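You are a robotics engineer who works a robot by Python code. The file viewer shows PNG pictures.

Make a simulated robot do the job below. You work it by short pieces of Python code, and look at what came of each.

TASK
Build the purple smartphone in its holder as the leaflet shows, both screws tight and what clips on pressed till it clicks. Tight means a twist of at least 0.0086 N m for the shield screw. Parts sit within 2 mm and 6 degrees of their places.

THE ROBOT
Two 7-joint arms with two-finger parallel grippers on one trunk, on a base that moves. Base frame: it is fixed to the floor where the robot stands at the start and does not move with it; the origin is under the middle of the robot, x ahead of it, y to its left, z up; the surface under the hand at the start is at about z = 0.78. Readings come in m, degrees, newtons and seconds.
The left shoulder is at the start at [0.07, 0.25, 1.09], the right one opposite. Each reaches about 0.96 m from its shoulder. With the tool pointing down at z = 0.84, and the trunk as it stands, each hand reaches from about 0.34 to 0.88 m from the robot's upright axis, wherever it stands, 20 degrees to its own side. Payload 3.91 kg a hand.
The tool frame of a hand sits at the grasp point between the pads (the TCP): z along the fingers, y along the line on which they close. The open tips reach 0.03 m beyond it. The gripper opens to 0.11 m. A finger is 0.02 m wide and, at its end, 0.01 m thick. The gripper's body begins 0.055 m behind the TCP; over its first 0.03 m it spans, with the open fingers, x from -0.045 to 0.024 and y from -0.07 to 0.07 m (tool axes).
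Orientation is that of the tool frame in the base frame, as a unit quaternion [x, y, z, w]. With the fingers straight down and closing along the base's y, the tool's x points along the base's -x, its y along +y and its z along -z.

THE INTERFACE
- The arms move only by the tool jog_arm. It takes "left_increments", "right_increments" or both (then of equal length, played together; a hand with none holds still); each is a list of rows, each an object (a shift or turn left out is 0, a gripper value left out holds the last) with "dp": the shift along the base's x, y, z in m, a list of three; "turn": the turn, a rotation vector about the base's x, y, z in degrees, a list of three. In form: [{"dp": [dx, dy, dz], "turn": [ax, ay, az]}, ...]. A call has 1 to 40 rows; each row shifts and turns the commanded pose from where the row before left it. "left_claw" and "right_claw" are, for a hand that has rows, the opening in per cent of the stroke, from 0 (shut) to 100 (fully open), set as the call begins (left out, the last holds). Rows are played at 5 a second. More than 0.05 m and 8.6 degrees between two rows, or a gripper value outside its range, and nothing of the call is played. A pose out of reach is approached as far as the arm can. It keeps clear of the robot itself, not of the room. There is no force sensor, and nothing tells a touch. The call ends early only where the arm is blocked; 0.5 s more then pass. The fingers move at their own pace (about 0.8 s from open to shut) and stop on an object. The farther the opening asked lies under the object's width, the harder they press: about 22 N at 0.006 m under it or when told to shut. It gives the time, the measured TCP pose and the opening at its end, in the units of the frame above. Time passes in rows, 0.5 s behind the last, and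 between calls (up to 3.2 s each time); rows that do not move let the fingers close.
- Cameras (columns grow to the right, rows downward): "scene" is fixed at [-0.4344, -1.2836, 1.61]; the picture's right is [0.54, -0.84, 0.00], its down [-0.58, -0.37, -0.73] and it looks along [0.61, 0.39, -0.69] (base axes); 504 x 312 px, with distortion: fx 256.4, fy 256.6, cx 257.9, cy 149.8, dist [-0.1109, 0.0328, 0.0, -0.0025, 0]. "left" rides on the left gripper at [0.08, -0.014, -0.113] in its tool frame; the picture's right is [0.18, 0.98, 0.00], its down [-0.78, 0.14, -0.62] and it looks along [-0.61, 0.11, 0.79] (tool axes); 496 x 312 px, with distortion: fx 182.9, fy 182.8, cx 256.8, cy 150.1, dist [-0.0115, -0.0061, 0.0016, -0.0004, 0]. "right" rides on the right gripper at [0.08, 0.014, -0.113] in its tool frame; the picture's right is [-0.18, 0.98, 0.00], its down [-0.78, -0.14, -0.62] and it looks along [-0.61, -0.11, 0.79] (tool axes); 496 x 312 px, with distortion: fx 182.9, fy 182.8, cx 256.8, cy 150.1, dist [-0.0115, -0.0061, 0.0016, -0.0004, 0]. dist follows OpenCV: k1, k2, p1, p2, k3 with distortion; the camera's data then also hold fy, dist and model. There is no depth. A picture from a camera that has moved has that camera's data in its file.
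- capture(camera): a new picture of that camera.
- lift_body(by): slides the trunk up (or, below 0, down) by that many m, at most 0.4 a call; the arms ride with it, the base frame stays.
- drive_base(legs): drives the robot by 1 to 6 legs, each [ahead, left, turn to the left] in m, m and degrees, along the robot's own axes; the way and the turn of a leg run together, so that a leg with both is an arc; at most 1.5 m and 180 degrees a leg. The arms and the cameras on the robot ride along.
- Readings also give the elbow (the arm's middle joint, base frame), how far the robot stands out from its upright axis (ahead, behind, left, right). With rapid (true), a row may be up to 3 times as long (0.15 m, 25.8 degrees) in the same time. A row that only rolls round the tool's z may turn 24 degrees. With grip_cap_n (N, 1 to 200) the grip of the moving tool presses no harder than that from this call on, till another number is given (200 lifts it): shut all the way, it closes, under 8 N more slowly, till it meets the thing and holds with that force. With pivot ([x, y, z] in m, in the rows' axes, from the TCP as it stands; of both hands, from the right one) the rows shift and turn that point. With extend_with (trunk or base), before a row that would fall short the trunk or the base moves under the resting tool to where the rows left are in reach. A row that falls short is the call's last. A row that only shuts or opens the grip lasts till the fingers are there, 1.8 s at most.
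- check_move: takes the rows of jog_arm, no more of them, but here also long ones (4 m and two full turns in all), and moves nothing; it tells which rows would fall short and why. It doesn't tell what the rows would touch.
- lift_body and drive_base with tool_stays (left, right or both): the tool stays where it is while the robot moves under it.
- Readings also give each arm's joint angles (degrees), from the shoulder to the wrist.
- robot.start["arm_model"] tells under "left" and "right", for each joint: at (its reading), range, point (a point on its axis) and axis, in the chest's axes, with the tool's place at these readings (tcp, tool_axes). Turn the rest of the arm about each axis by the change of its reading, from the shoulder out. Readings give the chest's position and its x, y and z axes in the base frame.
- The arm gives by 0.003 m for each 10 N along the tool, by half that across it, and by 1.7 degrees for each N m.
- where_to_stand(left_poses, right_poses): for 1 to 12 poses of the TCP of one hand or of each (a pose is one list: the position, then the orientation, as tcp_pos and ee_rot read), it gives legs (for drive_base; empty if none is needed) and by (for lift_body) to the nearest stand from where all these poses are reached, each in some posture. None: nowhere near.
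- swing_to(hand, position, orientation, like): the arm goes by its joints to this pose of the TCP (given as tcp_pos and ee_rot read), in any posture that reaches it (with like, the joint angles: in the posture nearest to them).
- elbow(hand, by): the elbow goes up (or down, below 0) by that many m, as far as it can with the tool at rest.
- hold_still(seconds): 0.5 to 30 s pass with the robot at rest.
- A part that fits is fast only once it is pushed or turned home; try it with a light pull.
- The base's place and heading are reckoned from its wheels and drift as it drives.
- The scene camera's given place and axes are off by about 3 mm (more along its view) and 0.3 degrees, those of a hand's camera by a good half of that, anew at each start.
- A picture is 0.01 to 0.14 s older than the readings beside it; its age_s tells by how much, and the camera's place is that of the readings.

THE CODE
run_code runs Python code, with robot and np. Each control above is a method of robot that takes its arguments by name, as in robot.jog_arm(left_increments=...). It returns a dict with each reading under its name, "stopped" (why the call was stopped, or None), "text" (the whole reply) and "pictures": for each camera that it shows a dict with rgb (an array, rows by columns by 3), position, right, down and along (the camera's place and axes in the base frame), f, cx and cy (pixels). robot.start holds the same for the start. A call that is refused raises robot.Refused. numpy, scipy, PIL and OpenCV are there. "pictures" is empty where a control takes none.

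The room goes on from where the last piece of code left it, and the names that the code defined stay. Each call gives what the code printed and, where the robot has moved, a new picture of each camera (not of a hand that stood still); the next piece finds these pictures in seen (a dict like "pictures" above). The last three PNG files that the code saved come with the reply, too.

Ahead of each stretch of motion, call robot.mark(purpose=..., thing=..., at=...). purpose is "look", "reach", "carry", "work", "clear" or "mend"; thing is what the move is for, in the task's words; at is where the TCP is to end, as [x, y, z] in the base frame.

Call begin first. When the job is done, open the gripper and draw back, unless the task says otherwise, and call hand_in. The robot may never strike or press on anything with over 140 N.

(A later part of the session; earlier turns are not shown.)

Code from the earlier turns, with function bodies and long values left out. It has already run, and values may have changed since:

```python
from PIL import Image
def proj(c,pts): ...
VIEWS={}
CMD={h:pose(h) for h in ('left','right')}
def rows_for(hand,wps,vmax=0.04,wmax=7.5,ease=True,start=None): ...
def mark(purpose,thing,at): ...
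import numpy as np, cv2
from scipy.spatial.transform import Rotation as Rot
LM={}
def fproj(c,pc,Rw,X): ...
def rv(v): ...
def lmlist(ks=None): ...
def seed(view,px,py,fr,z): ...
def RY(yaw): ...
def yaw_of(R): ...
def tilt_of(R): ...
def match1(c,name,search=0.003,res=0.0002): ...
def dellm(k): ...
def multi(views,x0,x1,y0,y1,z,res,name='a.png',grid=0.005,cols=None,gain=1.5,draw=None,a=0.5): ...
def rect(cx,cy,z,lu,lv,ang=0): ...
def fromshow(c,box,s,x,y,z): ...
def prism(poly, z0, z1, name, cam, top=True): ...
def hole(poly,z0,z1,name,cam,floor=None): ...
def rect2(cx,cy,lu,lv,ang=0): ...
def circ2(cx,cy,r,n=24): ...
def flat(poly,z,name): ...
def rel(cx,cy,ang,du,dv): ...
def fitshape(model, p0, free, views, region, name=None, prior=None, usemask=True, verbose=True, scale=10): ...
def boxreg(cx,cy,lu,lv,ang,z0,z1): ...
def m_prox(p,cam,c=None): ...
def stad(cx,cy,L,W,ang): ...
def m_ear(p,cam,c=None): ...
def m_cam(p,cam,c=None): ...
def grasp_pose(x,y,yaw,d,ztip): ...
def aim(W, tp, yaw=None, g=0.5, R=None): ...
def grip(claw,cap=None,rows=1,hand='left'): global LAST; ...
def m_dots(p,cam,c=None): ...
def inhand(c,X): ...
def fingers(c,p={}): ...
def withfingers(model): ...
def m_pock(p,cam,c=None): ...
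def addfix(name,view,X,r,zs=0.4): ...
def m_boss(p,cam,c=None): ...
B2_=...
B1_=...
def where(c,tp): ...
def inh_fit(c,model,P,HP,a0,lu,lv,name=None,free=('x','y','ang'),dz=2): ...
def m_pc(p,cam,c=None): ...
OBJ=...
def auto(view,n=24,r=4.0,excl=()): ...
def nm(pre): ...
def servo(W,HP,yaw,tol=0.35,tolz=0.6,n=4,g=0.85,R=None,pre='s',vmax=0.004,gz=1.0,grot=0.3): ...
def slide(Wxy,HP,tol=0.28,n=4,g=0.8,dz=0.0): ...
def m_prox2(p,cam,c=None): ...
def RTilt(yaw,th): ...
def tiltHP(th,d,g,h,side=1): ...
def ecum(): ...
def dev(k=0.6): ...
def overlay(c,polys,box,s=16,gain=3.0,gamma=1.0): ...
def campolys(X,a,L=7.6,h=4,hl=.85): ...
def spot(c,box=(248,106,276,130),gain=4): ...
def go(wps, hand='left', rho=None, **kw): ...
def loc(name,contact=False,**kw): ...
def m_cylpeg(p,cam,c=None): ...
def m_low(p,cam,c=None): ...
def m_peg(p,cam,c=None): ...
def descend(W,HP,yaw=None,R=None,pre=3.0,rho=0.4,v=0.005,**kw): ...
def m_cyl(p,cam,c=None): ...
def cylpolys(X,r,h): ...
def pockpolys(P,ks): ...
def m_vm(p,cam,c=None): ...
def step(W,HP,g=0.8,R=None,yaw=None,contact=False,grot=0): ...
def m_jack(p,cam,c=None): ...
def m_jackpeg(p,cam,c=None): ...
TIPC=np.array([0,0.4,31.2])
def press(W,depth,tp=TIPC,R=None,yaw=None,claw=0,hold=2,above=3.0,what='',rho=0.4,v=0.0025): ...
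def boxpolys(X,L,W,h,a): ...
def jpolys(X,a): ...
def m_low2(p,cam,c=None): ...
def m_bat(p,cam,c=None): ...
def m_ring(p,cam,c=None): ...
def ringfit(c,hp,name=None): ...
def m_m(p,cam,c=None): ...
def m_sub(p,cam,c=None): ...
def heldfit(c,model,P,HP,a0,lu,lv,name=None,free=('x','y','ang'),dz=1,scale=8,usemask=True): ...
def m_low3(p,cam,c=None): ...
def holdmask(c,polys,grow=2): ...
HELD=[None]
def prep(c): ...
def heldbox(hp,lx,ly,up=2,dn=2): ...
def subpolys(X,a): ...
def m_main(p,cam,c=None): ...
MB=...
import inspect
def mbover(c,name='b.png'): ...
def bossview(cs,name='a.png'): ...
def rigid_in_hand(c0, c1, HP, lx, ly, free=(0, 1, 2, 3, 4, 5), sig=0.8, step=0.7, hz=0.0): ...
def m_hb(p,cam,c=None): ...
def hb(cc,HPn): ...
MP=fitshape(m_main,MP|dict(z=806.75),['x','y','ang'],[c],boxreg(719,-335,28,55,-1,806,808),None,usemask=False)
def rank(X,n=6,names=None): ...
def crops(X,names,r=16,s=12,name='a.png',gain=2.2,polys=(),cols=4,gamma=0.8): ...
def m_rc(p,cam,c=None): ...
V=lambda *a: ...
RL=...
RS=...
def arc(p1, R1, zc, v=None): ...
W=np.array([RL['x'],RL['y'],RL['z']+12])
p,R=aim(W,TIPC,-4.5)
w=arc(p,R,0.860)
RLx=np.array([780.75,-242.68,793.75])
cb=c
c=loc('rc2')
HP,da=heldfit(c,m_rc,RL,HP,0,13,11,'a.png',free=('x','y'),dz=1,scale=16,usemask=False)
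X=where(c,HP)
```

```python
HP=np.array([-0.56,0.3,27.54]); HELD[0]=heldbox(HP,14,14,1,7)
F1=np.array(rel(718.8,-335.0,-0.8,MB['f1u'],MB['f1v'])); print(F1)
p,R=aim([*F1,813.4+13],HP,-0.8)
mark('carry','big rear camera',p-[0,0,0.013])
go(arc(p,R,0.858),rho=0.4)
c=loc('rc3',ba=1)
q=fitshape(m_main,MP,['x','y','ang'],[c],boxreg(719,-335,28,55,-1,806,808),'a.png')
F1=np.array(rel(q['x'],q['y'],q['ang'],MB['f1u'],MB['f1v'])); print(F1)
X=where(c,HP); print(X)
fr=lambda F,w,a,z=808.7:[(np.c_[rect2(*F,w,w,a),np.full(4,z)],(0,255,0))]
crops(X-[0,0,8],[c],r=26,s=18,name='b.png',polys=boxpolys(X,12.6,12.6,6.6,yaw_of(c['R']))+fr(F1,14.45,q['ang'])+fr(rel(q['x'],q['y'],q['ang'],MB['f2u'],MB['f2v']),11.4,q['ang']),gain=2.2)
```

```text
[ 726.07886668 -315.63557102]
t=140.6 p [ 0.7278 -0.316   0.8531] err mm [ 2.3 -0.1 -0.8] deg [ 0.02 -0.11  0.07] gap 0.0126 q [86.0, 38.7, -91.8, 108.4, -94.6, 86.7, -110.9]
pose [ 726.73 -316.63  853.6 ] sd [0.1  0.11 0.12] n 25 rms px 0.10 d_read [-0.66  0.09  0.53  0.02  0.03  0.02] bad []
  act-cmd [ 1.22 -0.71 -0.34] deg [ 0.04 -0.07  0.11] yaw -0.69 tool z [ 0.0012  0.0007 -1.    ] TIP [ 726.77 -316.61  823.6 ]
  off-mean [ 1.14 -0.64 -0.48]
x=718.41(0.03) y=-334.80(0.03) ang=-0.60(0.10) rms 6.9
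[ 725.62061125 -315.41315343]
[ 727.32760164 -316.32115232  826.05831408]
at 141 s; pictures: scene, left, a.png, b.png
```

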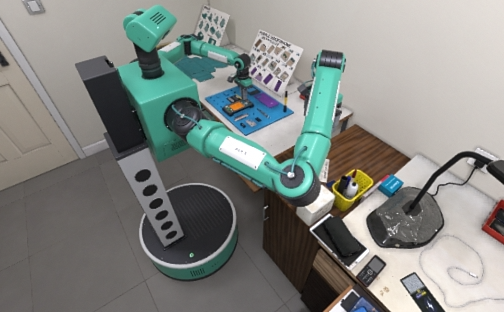

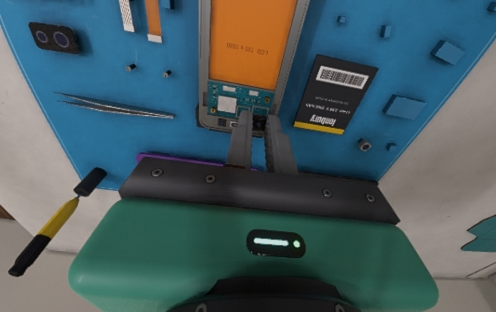

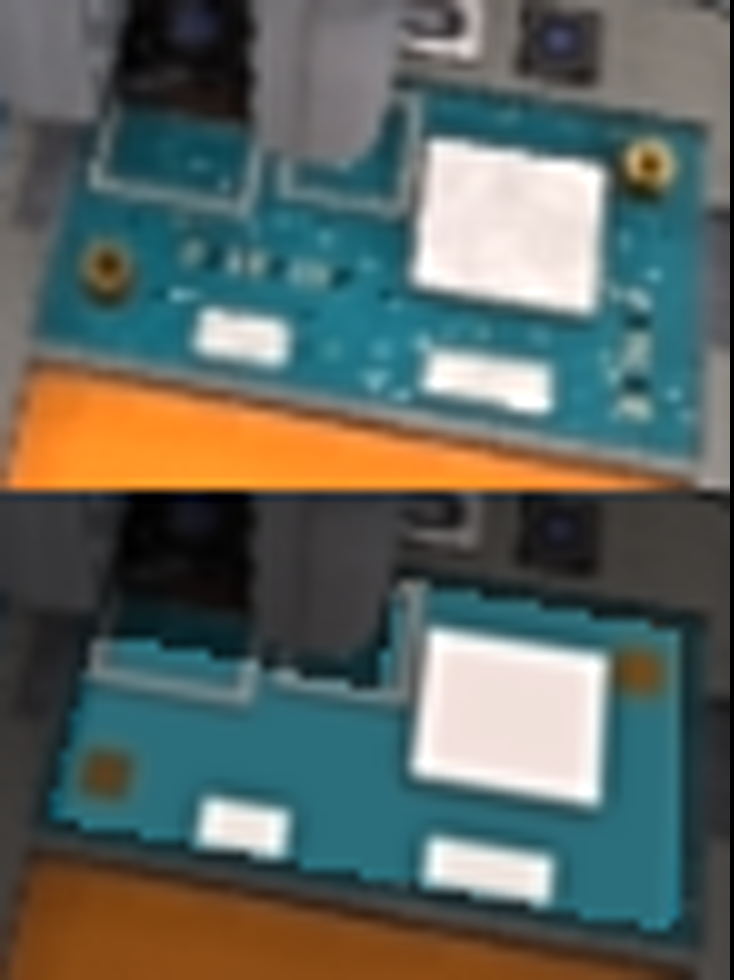

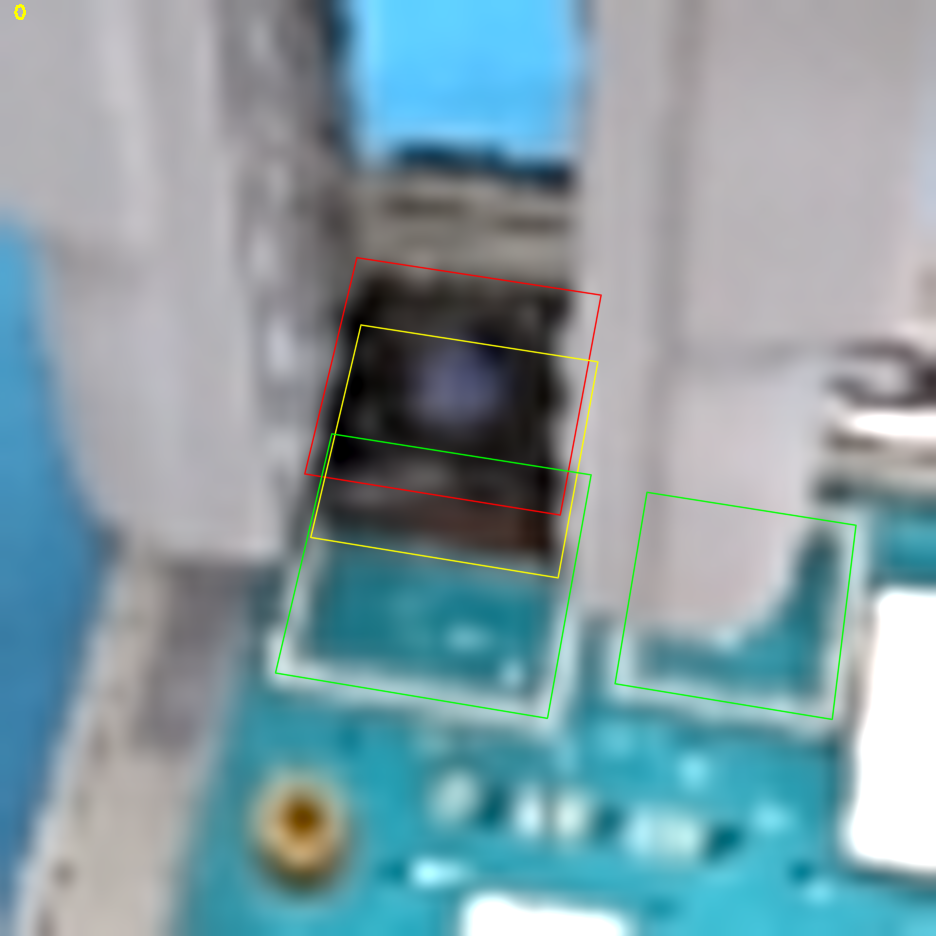

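```python
def m_fr(p,cam,c=None):
    w=p['w']; a=p['ang']; z=p['z']
    return prism(rect2(p['x'],p['y'],w,w,a),z-p['h'],z,'f',cam)+hole(rect2(p['x'],p['y'],w-2*p['t'],w-2*p['t'],a),z-p['h'],z,'fi',cam,floor='bt')
krel=[k for k in VIEWS if k.startswith('rel_')][-1]
for vs in (['rc3'],[krel],['rc1'],['rc2']):
    print(vs)
    q1=fitshape(m_fr,dict(x=725.7,y=-315.7,z=808.7,h=1.9,w=15.3,t=0.9,ang=-0.8),['x','y']+(['w'] if vs!=['rc3'] else []),V(*vs),boxreg(725.7,-315.7,16.5,16.5,-.8,807,808.7),None)
    q2=fitshape(m_fr,dict(x=726.5,y=-331.7,z=808.7,h=1.9,w=12.3,t=0.9,ang=-0.8),['x','y']+(['w'] if vs!=['rc3'] else []),V(*vs),boxreg(726.5,-331.4,13.5,13,-.8,807,808.7),None)
for B in (B1_,B2_): fitshape(m_boss,dict(B)|dict(z=810.6,h=3.8,r=2.05,r1=1.0),['x','y'],[c],boxreg(B['x'],B['y'],6,6,0,807,810.6),None)
```

```text
['rc3']
x=725.76(0.08) y=-315.53(0.07) rms 3.0
x=726.50(0.08) y=-331.70(0.07) rms 2.6
['rel_45']
x=725.70(nan) y=-315.70(nan) w=15.30(nan) rms nan
x=726.50(nan) y=-331.70(nan) w=12.30(nan) rms nan
['rc1']
x=725.92(0.02) y=-315.29(0.01) w=15.25(0.02) rms 5.4
x=726.76(0.02) y=-331.26(0.02) w=12.26(0.03) rms 6.0
['rc2']
x=725.91(0.02) y=-315.29(0.01) w=15.23(0.02) rms 6.0
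x=726.65(0.02) y=-331.19(0.01) w=12.28(0.02) rms 5.8
x=710.02(0.05) y=-311.32(0.04) rms 1.9
x=728.29(0.10) y=-359.58(0.09) rms 6.8
at 141 s; pictures: none, as the robot has not moved
```

```python
auto('rc3',excl=('camS',))
F1=np.array([725.8,-315.55])
c=descend([*F1,816.8],HP,-0.75)
def camover(c,HP,F,w,lw,h,name='b.png',a=-0.75):
    X=where(c,HP); uv=proj(c,(X-[0,0,4])*1e-3).round().astype(int); box=(uv[0]-18,uv[1]-18,uv[0]+18,uv[1]+18)
    Image.fromarray(np.hstack([overlay(c,boxpolys(X,lw,lw,h,yaw_of(c['R']))+fr(F,w,a),box,s=20,gain=2.4,gamma=0.8),overlay(c,[],box,s=20,gain=2.4,gamma=0.8)])).save(name)
camover(c,HP,F1,14.4,12.6,6.6)
```

```text
auto {'batt': 5, 'flexW': 2, 'phone': 10, 'flexO': 2, 'deco': 5}
pose [ 726.75 -315.1   844.71] sd [0.08 0.07 0.1 ] n 40 rms px 0.14 d_read [ 0.    0.81  0.21 -0.03  0.01  0.04] bad []
  act-cmd [1.53 0.75 0.37] deg [-0.01 -0.02 -0.  ] yaw -0.73 tool z [ 0.0009  0.0001 -1.    ] TIP [ 726.77 -315.1   814.71]
  off-mean [1.98 0.61 0.22]
   -> point [ 727.33 -314.8   817.17] err [1.53 0.75 0.37] in tool [-1.52  0.77 -0.37] gap 0.0126
at 142 s; pictures: scene, left, b.png
```

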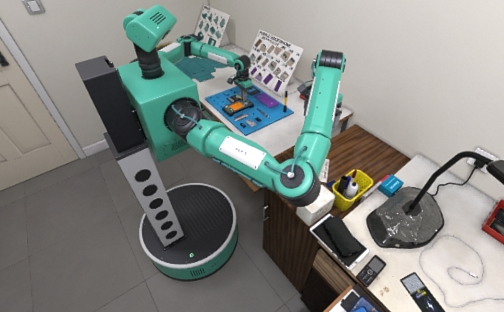

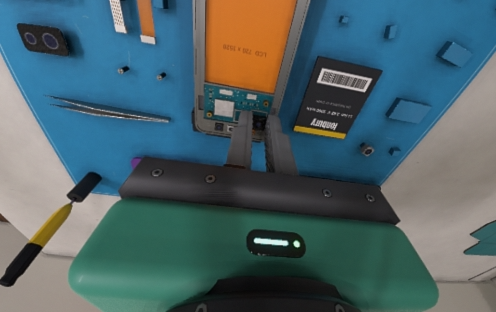

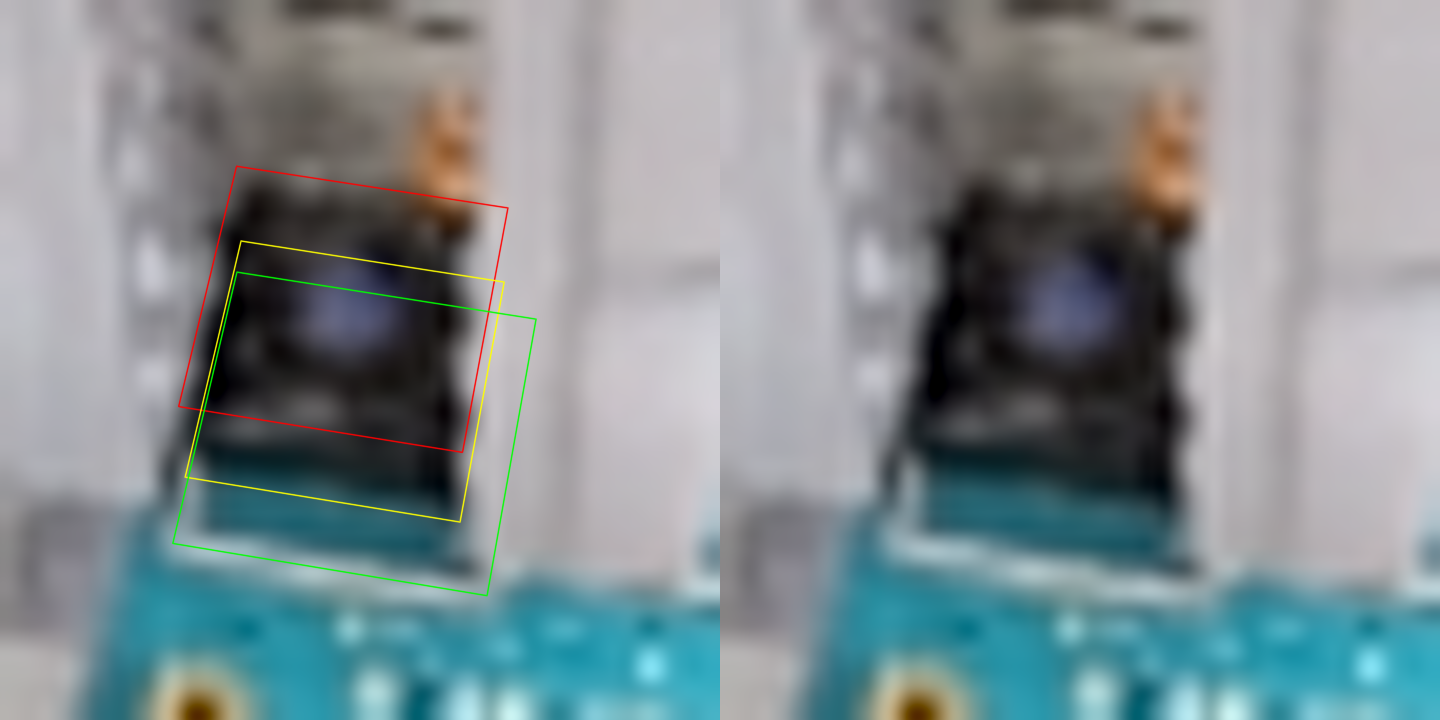

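```python
c=slide(F1,HP,tol=0.33,n=3,g=0.85,dz=-1.0)
camover(c,HP,F1,14.4,12.6,6.6)
```

```text
pose [ 724.66 -315.91  843.32] sd [0.08 0.07 0.1 ] n 39 rms px 0.28 d_read [ 0.   -0.27 -0.2  -0.04  0.02 -0.04] bad [('ped2', [1.5, 0.8]), ('AflexW2', [-0.3, -1.3])]
  act-cmd [-0.78 -0.18 -0.4 ] deg [ 0.01 -0.01 -0.  ] yaw -0.73 tool z [ 0.0011  0.0003 -1.    ] TIP [ 724.7  -315.91  813.32]
  off-mean [ 1.18  0.43 -0.35]
   -> point [ 725.26 -315.61  815.78] err [-0.54 -0.06] gap 0.0126
pose [ 724.67 -315.92  843.29] sd [0.08 0.07 0.1 ] n 40 rms px 0.28 d_read [ 0.01 -0.27 -0.22 -0.04  0.02 -0.03] bad [('ped2', [1.5, 0.8]), ('AflexW2', [-0.3, -1.3])]
  act-cmd [-0.46 -0.06 -0.03] deg [-0. -0.  0.] yaw -0.73 tool z [ 0.0012  0.0002 -1.    ] TIP [ 724.7  -315.92  813.29]
  off-mean [ 0.69  0.21 -0.38]
   -> point [ 725.26 -315.62  815.75] err [-0.54 -0.07] gap 0.0126
pose [ 724.7  -315.91  843.3 ] sd [0.08 0.07 0.1 ] n 39 rms px 0.23 d_read [-0.02 -0.23 -0.21 -0.05  0.   -0.03] bad [('ped2', [1.4, 0.6])]
  act-cmd [-0.43 -0.05  0.01] deg [-0.01 -0.01  0.  ] yaw -0.72 tool z [ 0.0014 -0.0001 -1.    ] TIP [ 724.74 -315.91  813.3 ]
  off-mean [ 0.2   0.19 -0.37]
   -> point [ 725.3  -315.62  815.76] err [-0.5  -0.07] gap 0.0126
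at 143 s; pictures: scene, b.png
```

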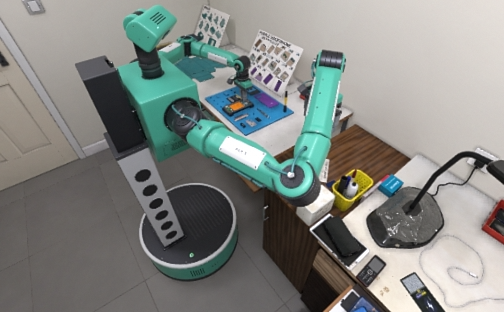

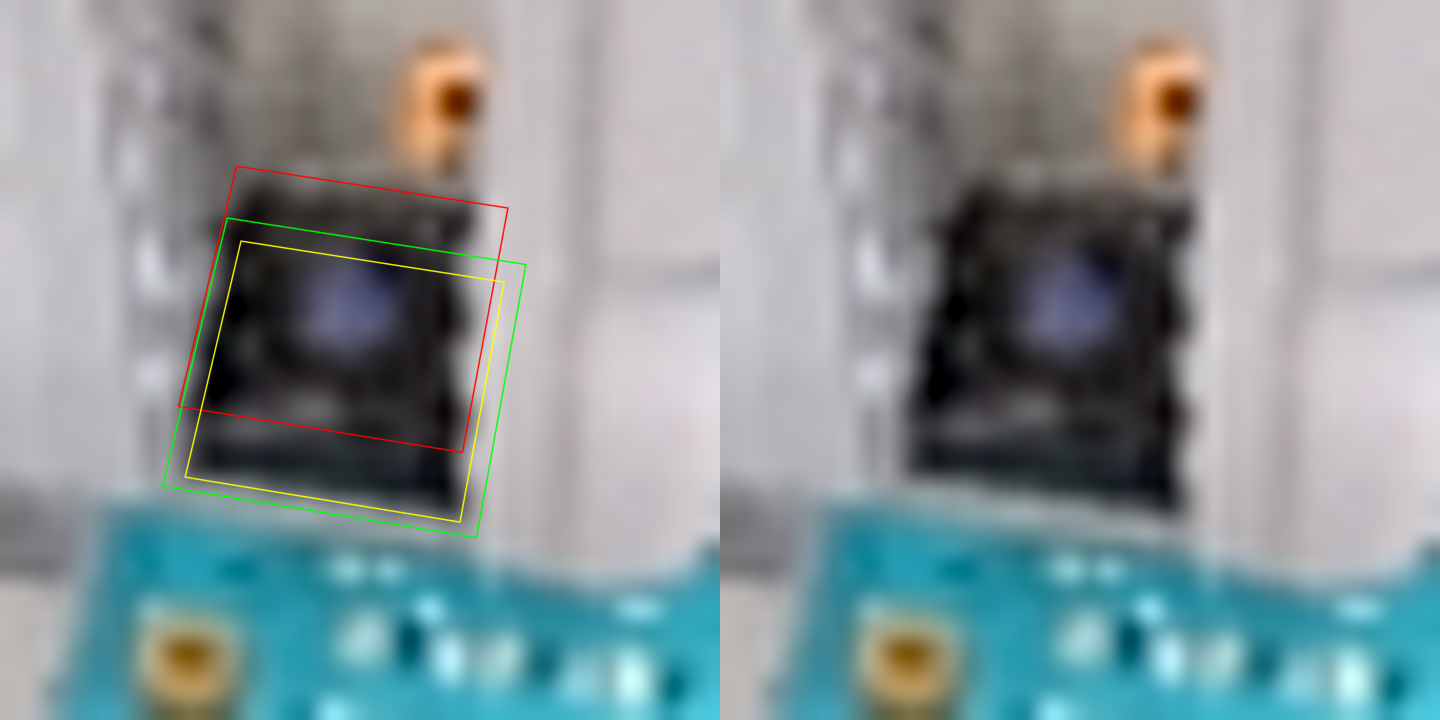

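```python
c0=c; p0=CMD['left'][0]
go([(p0+np.array([0.1,0.0,-1.3])*1e-3,None,0.003)],quiet=True); c=loc(nm('s'),n=6,contact=True); print(where(c,HP))
v=rigid_in_hand(c0,c,HP,10,9,free=(2,),step=0.4)
camover(c,HP,F1,14.4,12.6,6.6)
```

```text
pose [ 724.82 -316.06  842.1 ] sd [0.08 0.07 0.1 ] n 40 rms px 0.34 d_read [-0.46 -0.19  0.63 -0.04  0.04 -0.04] bad [('scrD', [-1.1, -1.7]), ('ped2', [1.5, 0.7]), ('AflexW2', [-0.3, -1.0])]
  act-cmd [ 0.03 -0.15  0.1 ] deg [-0.    0.02 -0.01] yaw -0.73 tool z [ 0.0011 -0.0001 -1.    ] TIP [ 724.86 -316.06  812.1 ]
  off-mean [ 0.2   0.07 -0.07]
[ 725.4190858  -315.76915967  814.56125948]
shift [0. 0. 0.] turn [0. 0. 0.] sd [0.02] rms 0.14
at 143 s; pictures: scene, b.png
```

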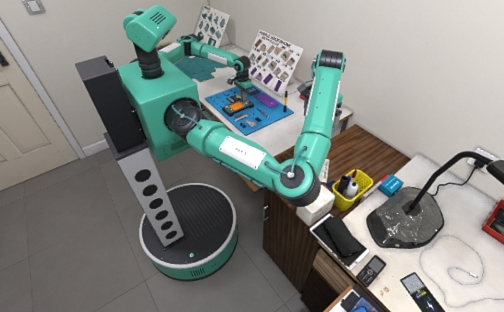

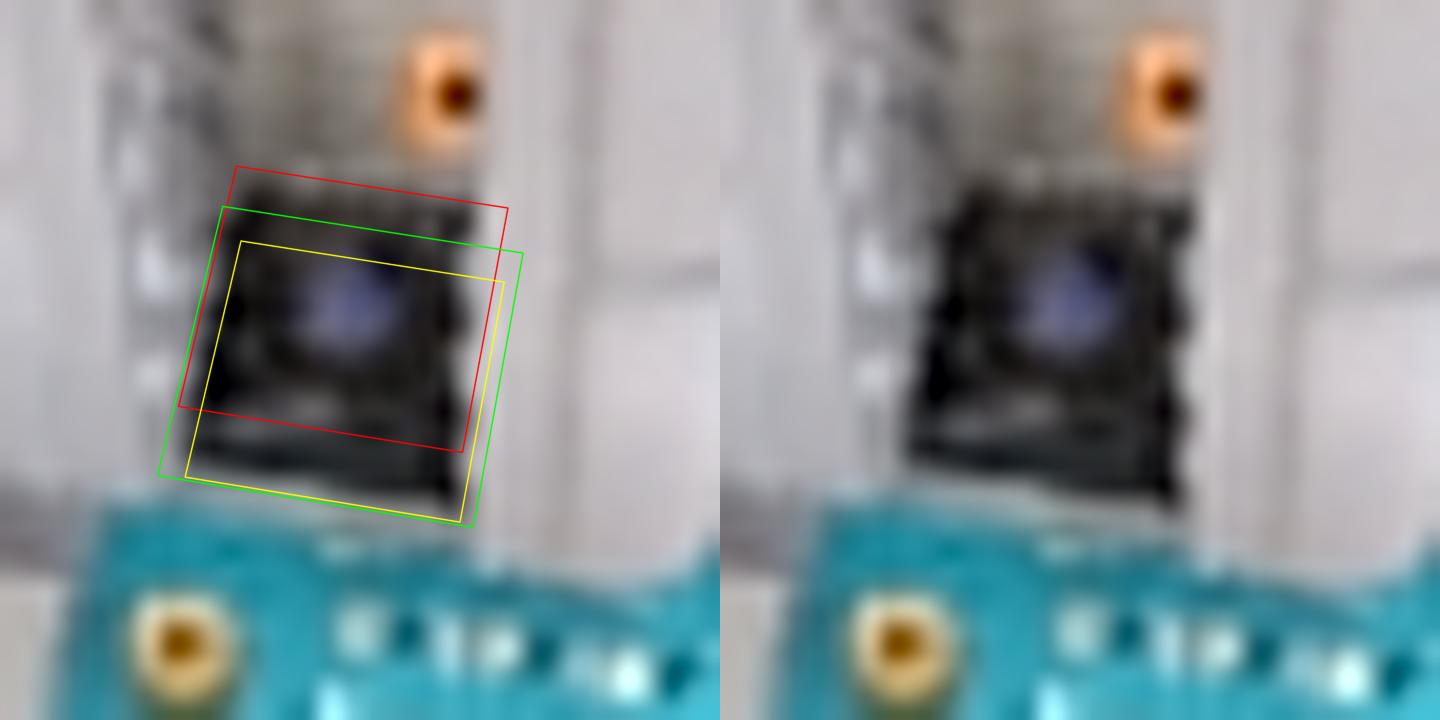

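```python
p0=CMD['left'][0]
go([(p0+np.array([0.0,0.0,-1.3])*1e-3,None,0.003)],quiet=True); c=loc(nm('s'),n=4,contact=True); print(where(c,HP))
v=rigid_in_hand(c0,c,HP,10,9,free=(2,),step=0.4)
mark('clear','big rear camera',CMD['left'][0]+[0,0,0.008])
grip(15,cap=200); HELD[0]=None
p0=CMD['left'][0]; go([(p0+[0,0,0.008],None,0.008)],quiet=True); c=loc('rc4')
RLp=fitshape(m_rc,RL|dict(x=725.5,y=-315.7,z=813.4,ang=-.8,h=4.7,W=12.6,L=12.6),['x','y','ang'],[c],boxreg(725.5,-315.7,13,13,-.8,809,813.4),'a.png',scale=16)
camover(c,inhand(c,[RLp['x'],RLp['y'],813.4]),F1,14.4,12.6,6.6)
```

```text
pose [ 725.16 -315.97  840.78] sd [0.08 0.07 0.1 ] n 39 rms px 0.23 d_read [ 0.35  0.86  0.17 -0.11  0.02 -0.01] bad [('ped2', [1.4, 0.6])]
  act-cmd [ 0.34  0.09 -0.02] deg [ 0.01  0.08 -0.02] yaw -0.76 tool z [-0.0003  0.     -1.    ] TIP [ 725.16 -315.97  810.78]
  off-mean [ 0.54  0.16 -0.09]
[ 725.71973384 -315.67948388  813.2421677 ]
shift [ 0.    0.   -0.27] turn [0. 0. 0.] sd [0.08] rms 0.63
t=144.2 gap 0.0164 None
pose [ 724.2  -315.49  847.93] sd [0.09 0.08 0.11] n 40 rms px 0.31 d_read [ 0.62  0.52  0.04 -0.09  0.02 -0.03] bad [('ped2', [1.2, 0.7]), ('AflexW2', [0.2, 2.2])]
  act-cmd [-0.96  0.49 -0.85] deg [ 0.04  0.03 -0.01] yaw -0.76 tool z [-0.0008  0.0007 -1.    ] TIP [ 724.18 -315.46  817.93]
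  off-mean [-0.43  0.64 -0.94]
x=725.49(0.07) y=-315.87(0.11) ang=-1.65(0.86) rms 3.1
at 145 s; pictures: scene, left, a.png, b.png
```

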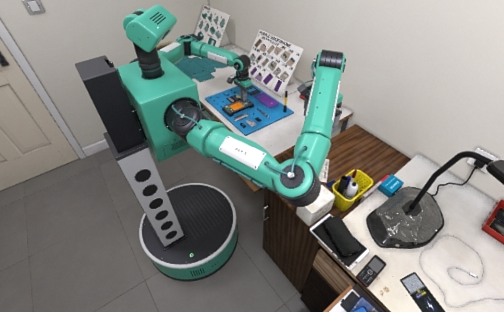

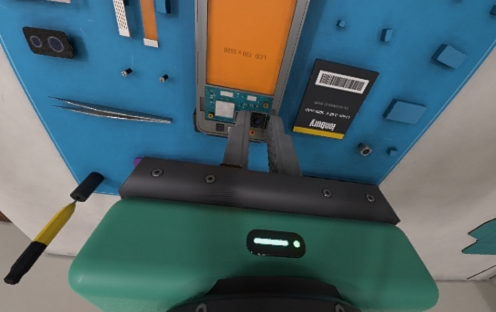

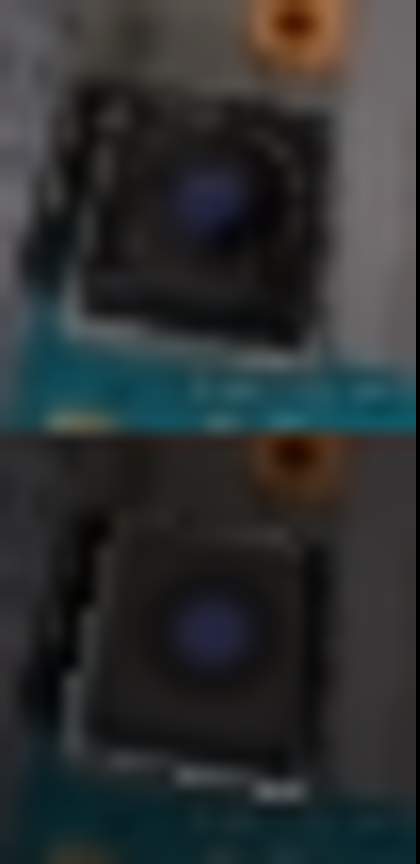

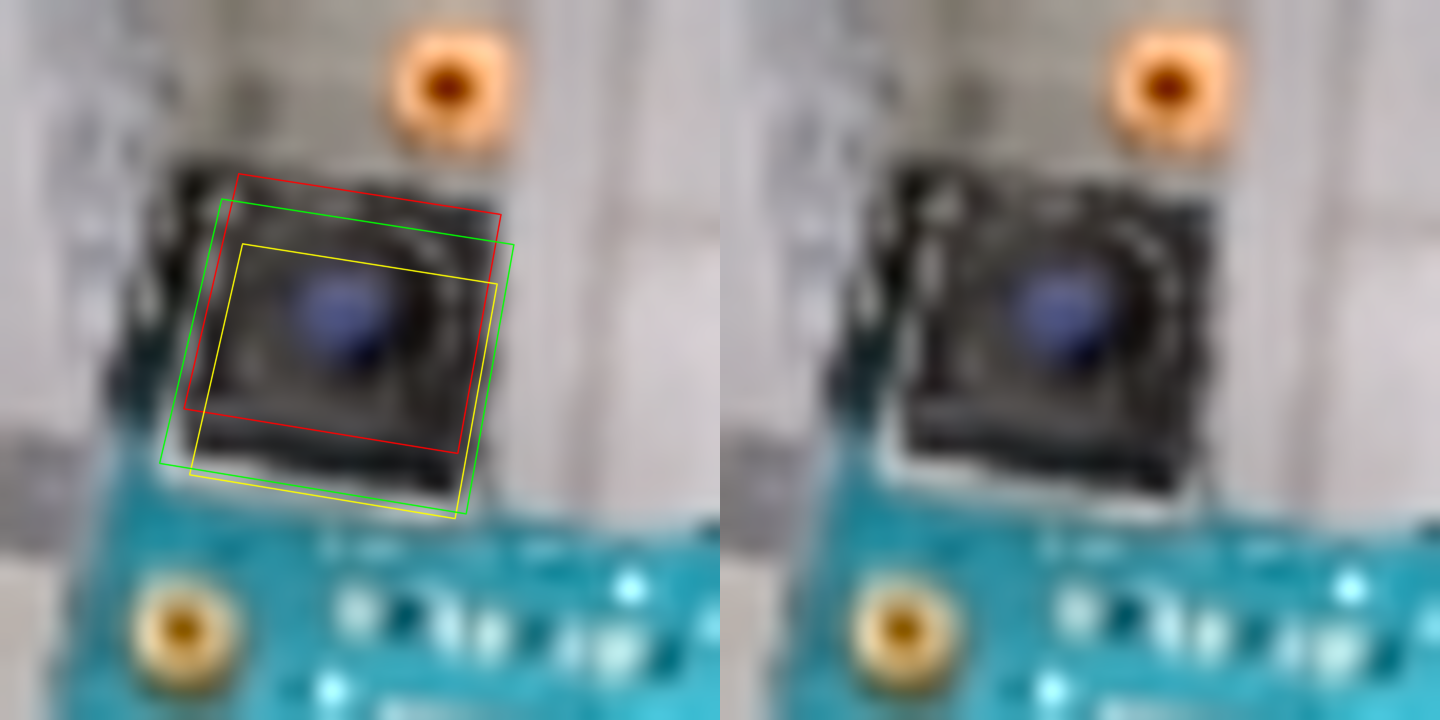

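```python
c=press([725.6,-315.7,813.4],3.0,what='big rear camera',above=3.0)
W=np.array([RS['x'],RS['y'],RS['z']]); HP=np.array([-2.2,0.3,28.6]); p,R=aim(W+[0,0,13],HP,69.4)
mark('reach','small rear camera',p-[0,0,0.013])
w=arc(p,R,0.860)
go(w[:1],quiet=True); go(w[1:],claw=17,rho=0.4)
c=loc('rs1',ba=1)
q=fitshape(m_rc,RS,['x','y','ang'],[c],boxreg(750.5,-185.7,14,14,-20,790,800),'a.png',scale=12)
```

```text
pose [ 726.6  -316.44  843.67] sd [0.09 0.07 0.11] n 39 rms px 0.13 d_read [-0.1  -0.13  0.37  0.01  0.06 -0.09] bad []
  act-cmd [ 0.99 -0.33  2.07] deg [ 0.07 -0.03  0.03] yaw -0.73 tool z [-0.0001  0.0017 -1.    ] TIP [ 726.6  -316.39  813.67]
  off-mean [ 0.82 -0.17  1.76]
   -> pressed at [ 726.6  -315.99  812.47] about 6 N
t=149.7 p [ 0.7492 -0.1874  0.8401] err mm [-0.8  0.5 -1.7] deg [-0.16 -0.16 -0.27] gap 0.019 q [83.0, 52.8, -89.9, 105.8, -95.7, 85.6, -58.0]
pose [ 750.01 -187.13  840.14] sd [0.13 0.12 0.36] n 8 rms px 0.10 d_read [ 0.1  -0.2  -0.19 -0.01 -0.01  0.05] bad []
  act-cmd [ 0.01  0.76 -1.64] deg [-0.13 -0.11 -0.24] yaw 69.16 tool z [ 0.0019 -0.0023 -1.    ] TIP [ 750.07 -187.2   810.14]
  off-mean [ 0.34  0.7  -1.04]
x=750.49(0.03) y=-185.73(0.03) ang=-20.63(0.93) rms 3.1
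at 150 s; pictures: scene, left, a.png
```

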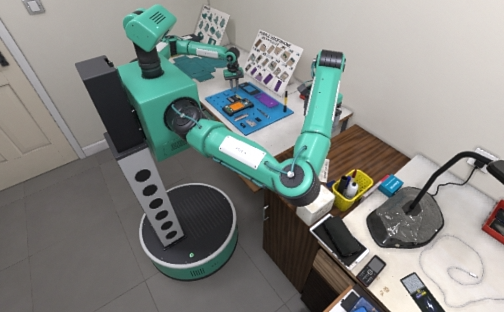

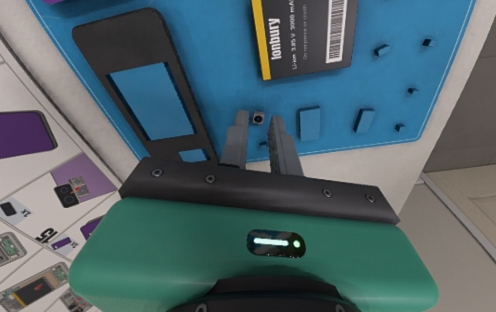

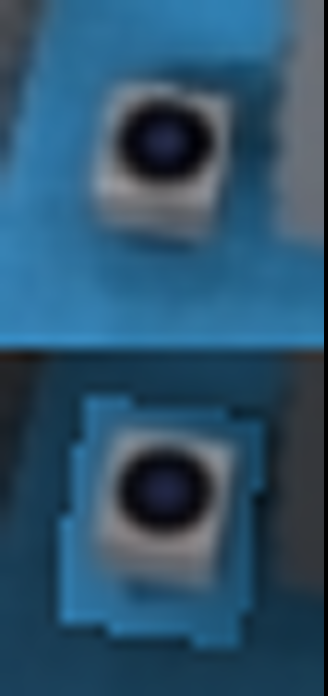

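```python
q=fitshape(m_rc,RS|dict(x=750.7,y=-185.5,ang=-19),['x','y','ang'],[c],boxreg(750.5,-185.7,14,14,-20,790,800),None)
auto('rs1',excl=('camS',)); OBJ.pop('camS')
RSx=np.array([q['x'],q['y'],800.2])
c=descend(RSx,HP,69.5); print(inhand(c,RSx))
crops(RSx,[c],r=16,s=24,name='b.png',polys=boxpolys(RSx,9.8,10,5.6,q['ang']),gain=1.8)
```

```text
x=750.47(0.03) y=-185.70(0.03) ang=-18.35(0.75) rms 3.1
auto {'batt': 5, 'mid': 5}
pose [ 750.35 -187.29  829.09] sd [0.08 0.07 0.13] n 14 rms px 0.11 d_read [ 0.14 -0.41 -0.04 -0.   -0.03  0.06] bad []
  act-cmd [0.41 0.54 0.29] deg [0.11 0.02 0.27] yaw 69.60 tool z [ 0.0006  0.0008 -1.    ] TIP [ 750.37 -187.26  799.09]
  off-mean [ 0.48  0.79 -0.12]
   -> point [ 750.85 -185.1   800.49] err [0.39 0.6  0.29] in tool [-0.7  -0.16 -0.29] gap 0.019
[-1.50416586  0.45607152 28.89261139]
at 151 s; pictures: scene, left, b.png
```

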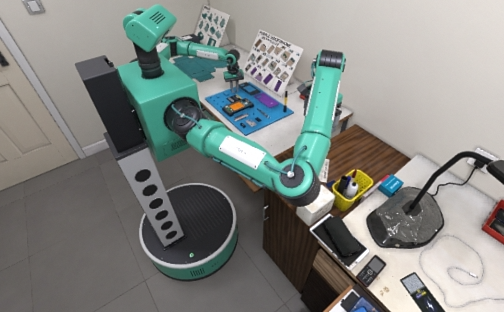

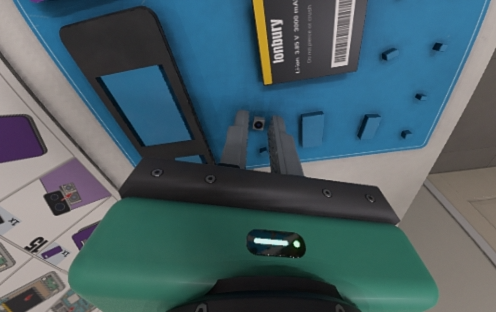

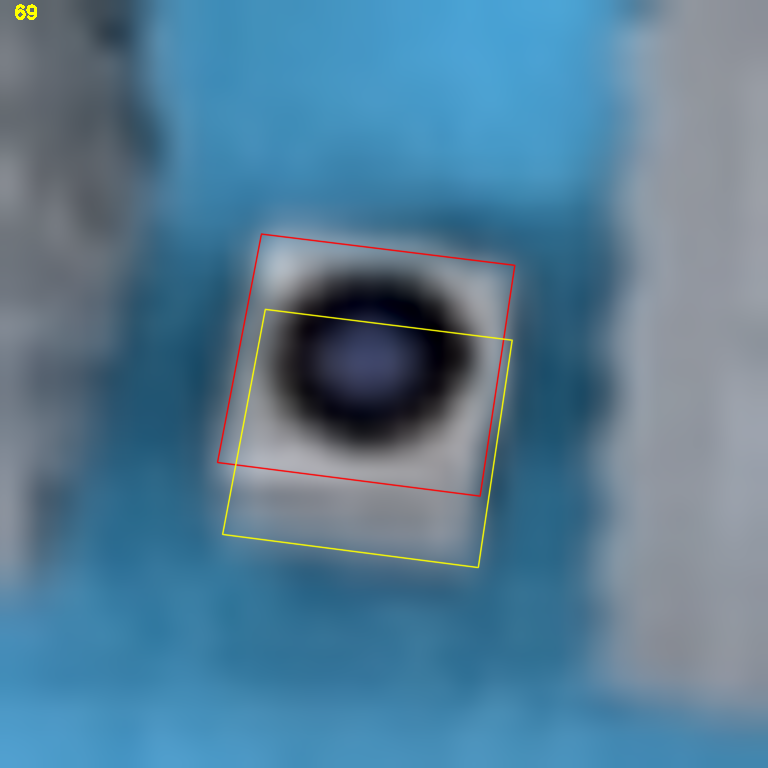

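```python
cb=c; p0,R0=CMD['left']
go([(p0+R0@np.array([0.9,0,0.15])*1e-3,None,0.003)],claw=0,grip_cap_n=6,hold=4,quiet=True)
HELD[0]=heldbox([-2.3,0.3,28.7],12,12,1,6)
c=loc('rs2'); print(c['gap']); HP=inhand(c,RSx); print(HP)
HP,da=heldfit(c,m_rc,RS,HP,-90,9,10,'a.png',free=('x','y'),dz=1,scale=16,usemask=False)
X=where(c,HP); print(X, X-RSx)
crops(X,[cb,c],r=16,s=20,name='b.png',polys=boxpolys(X,10,10,5.6,yaw_of(c['R'])),gain=2)
```

```text
pose [ 750.12 -188.22  828.48] sd [0.08 0.07 0.13] n 14 rms px 0.12 d_read [ 0.14  0.41 -0.52  0.   -0.05 -0.  ] bad []
  act-cmd [ 0.09 -0.08 -0.46] deg [-0.3  -0.23  0.04] yaw 69.64 tool z [ 0.0047 -0.0044 -1.    ] TIP [ 750.27 -188.35  798.48]
  off-mean [ 0.46  0.67 -0.56]
0.0093
[-2.55301757  0.72567125 28.26935811]
x=750.71(0.06) y=-185.32(0.06) rms 4.4
  in hand [-2.99  0.63 28.27] dang 0.00
[ 750.70842359 -185.31969904  800.2       ] [0.24271665 0.37559077 0.        ]
at 152 s; pictures: scene, left, a.png, b.png
```

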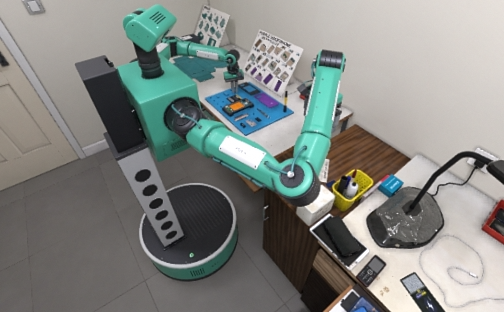

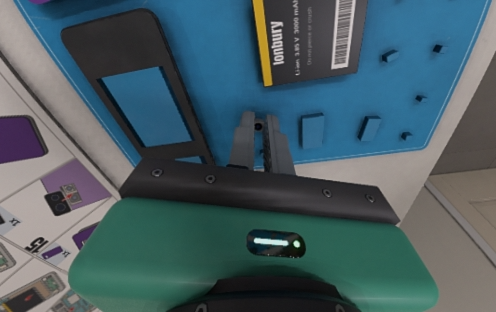

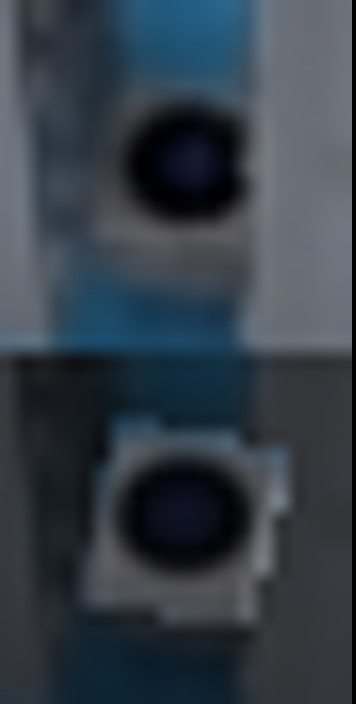

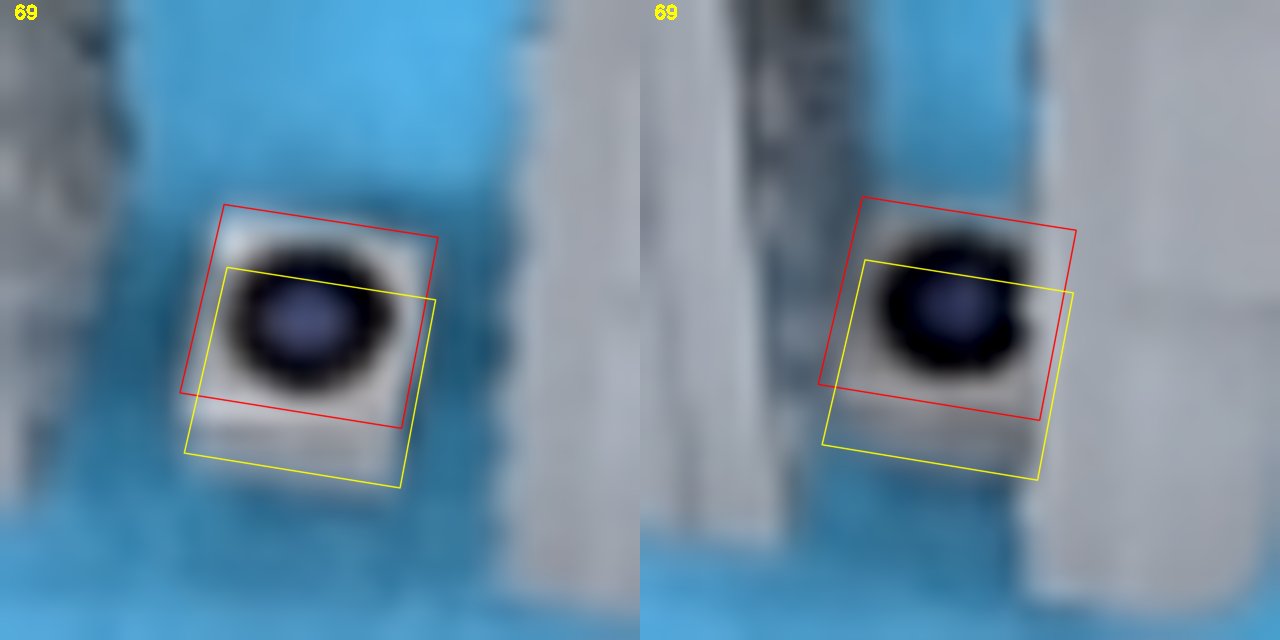

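```python
HP=np.array([-2.85,0.3,28.05]); HELD[0]=heldbox(HP,12,12,1,6)
F2=np.array([726.55,-331.7])
p,R=aim([*F2,812.4+13],HP,89.25)
mark('carry','small rear camera',p-[0,0,0.013])
go(arc(p,R,0.860),rho=0.4)
c=loc('rs3',ba=1)
q=fitshape(m_main,MP,['x','y','ang'],[c],boxreg(719,-335,28,55,-1,806,808),None)
print(rel(q['x'],q['y'],q['ang'],MB['f2u'],MB['f2v']))
q2=fitshape(m_boss,dict(B2_)|dict(z=810.6,h=3.8,r=2.05,r1=1.0),['x','y'],[c],boxreg(B2_['x'],B2_['y'],6,6,0,807,810.6),None)
X=where(c,HP); print(X); rigid_in_hand(VIEWS['rs2'],c,HP,8,6,free=(0,),step=0.4)
crops(X-[0,0,8],[c],r=26,s=18,name='b.png',polys=boxpolys(X,9.6,9.6,5.6,yaw_of(c['R']))+fr(F2,11.4,-.75),gain=2.2)
```

```text
t=154.7 p [ 0.7279 -0.3341  0.8529] err mm [ 1.1  0.4 -0.6] deg [ 0.36  0.31 -0.03] gap 0.0093 q [84.7, 36.0, -90.1, 107.2, -95.1, 88.6, -19.9]
pose [ 728.76 -334.42  852.52] sd [0.12 0.13 0.25] n 14 rms px 0.29 d_read [ 1.19 -0.45 -0.53  0.02  0.03 -0.05] bad [('cornBR', [0.3, 1.3])]
  act-cmd [ 1.95  0.14 -0.93] deg [ 0.4   0.29 -0.14] yaw 89.11 tool z [-0.0051  0.0071 -1.    ] TIP [ 728.6  -334.21  822.52]
  off-mean [ 2.04  0.39 -1.13]
x=718.79(0.08) y=-335.21(0.06) ang=-0.81(0.31) rms 8.6
[ 726.85334485 -331.9415658 ]
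x=728.46(0.06) y=-359.70(0.07) rms 4.0
[ 728.35930687 -331.36532825  824.49042319]
shift [0.05 0.   0.  ] turn [0. 0. 0.] sd [0.11] rms 1.59
at 155 s; pictures: scene, left, b.png
```

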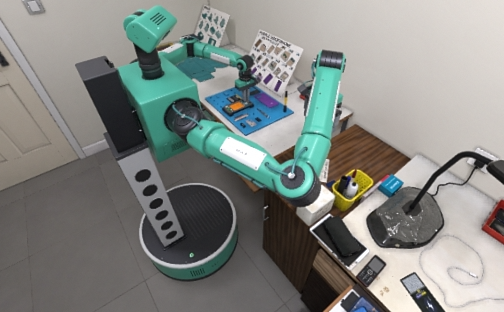

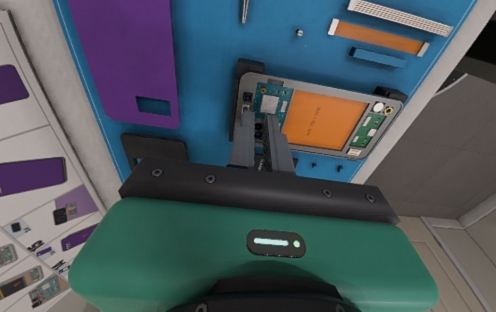

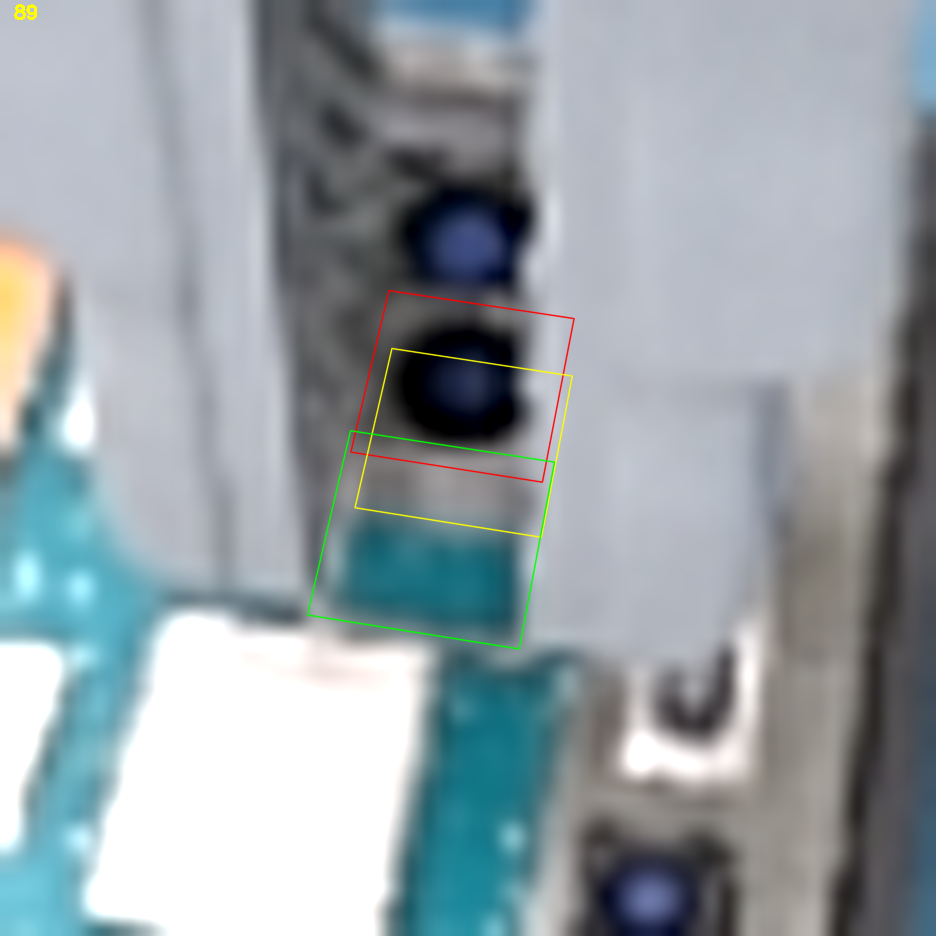

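```python
auto('rs3')
F2=np.array([726.72,-331.85])
c=descend([*F2,815.6],HP,89.25)
if np.abs(where(c,HP)[:2]-F2).max()>0.4: c=slide(F2,HP,tol=0.4,n=1,g=0.9,dz=815.1e0-where(c,HP)[2])
camover(c,HP,F2,11.4,9.6,5.6)
```

```text
auto {'flexW': 5, 'flexO': 3, 'phone': 10, 'cover': 4, 'mid': 1}
pose [ 727.01 -334.85  843.7 ] sd [0.08 0.08 0.1 ] n 35 rms px 0.26 d_read [ 0.05 -0.16  0.19  0.01  0.02  0.04] bad [('ped1', [-1.1, -0.4]), ('cornBR', [-0.0, 1.3])]
  act-cmd [-0.04 -0.04  0.06] deg [ 0.04 -0.17 -0.11] yaw 89.07 tool z [ 0.0005  0.0042 -1.    ] TIP [ 727.02 -334.72  813.7 ]
  off-mean [ 0.56  0.08 -0.37]
   -> point [ 726.77 -331.87  815.66] err [ 0.05 -0.02  0.06] in tool [ 0.02 -0.05 -0.06] gap 0.0093
at 156 s; pictures: scene, left, b.png
```

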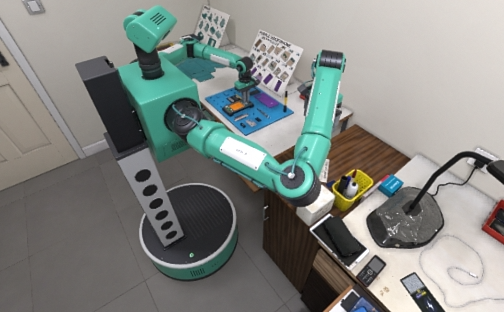

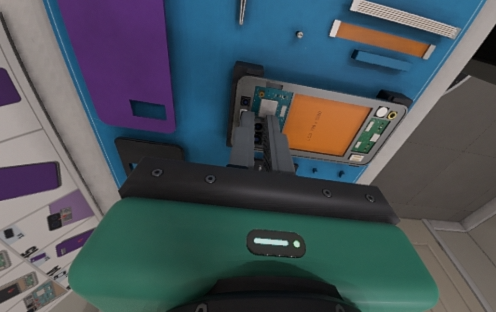

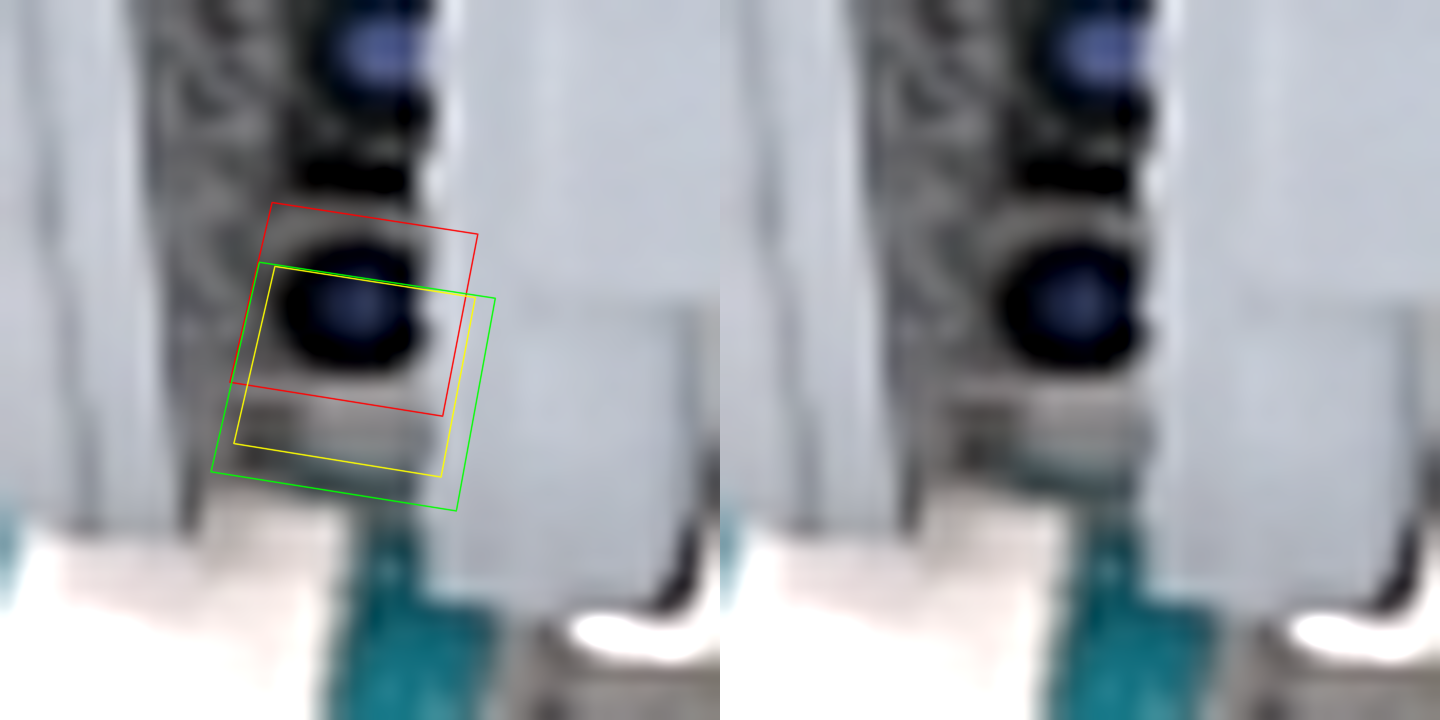

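```python
c0=c
c=step([*F2,813.0],HP,contact=True)
v=rigid_in_hand(c0,c,HP,8,6,free=(2,),step=0.4)
camover(c,HP,F2,11.4,9.6,5.6)
```

```text
pose [ 727.22 -335.06  841.72] sd [0.08 0.08 0.1 ] n 34 rms px 0.30 d_read [-0.25  0.36  0.22 -0.04  0.02 -0.01] bad [('ped1', [-1.3, -0.5]), ('cornBR', [0.2, 1.3]), ('AflexW2', [0.7, -0.2])]
  act-cmd [ 0.25 -0.24  0.68] deg [-0.04 -0.1  -0.02] yaw 89.04 tool z [ 0.0022  0.0035 -1.    ] TIP [ 727.29 -334.96  811.72]
  off-mean [ 0.76 -0.22  0.41]
   -> point [ 727.03 -332.11  813.68] err [ 0.31 -0.26  0.68] gap 0.0093
shift [0.   0.   0.28] turn [0. 0. 0.] sd [0.13] rms 1.37
at 156 s; pictures: scene, b.png
```

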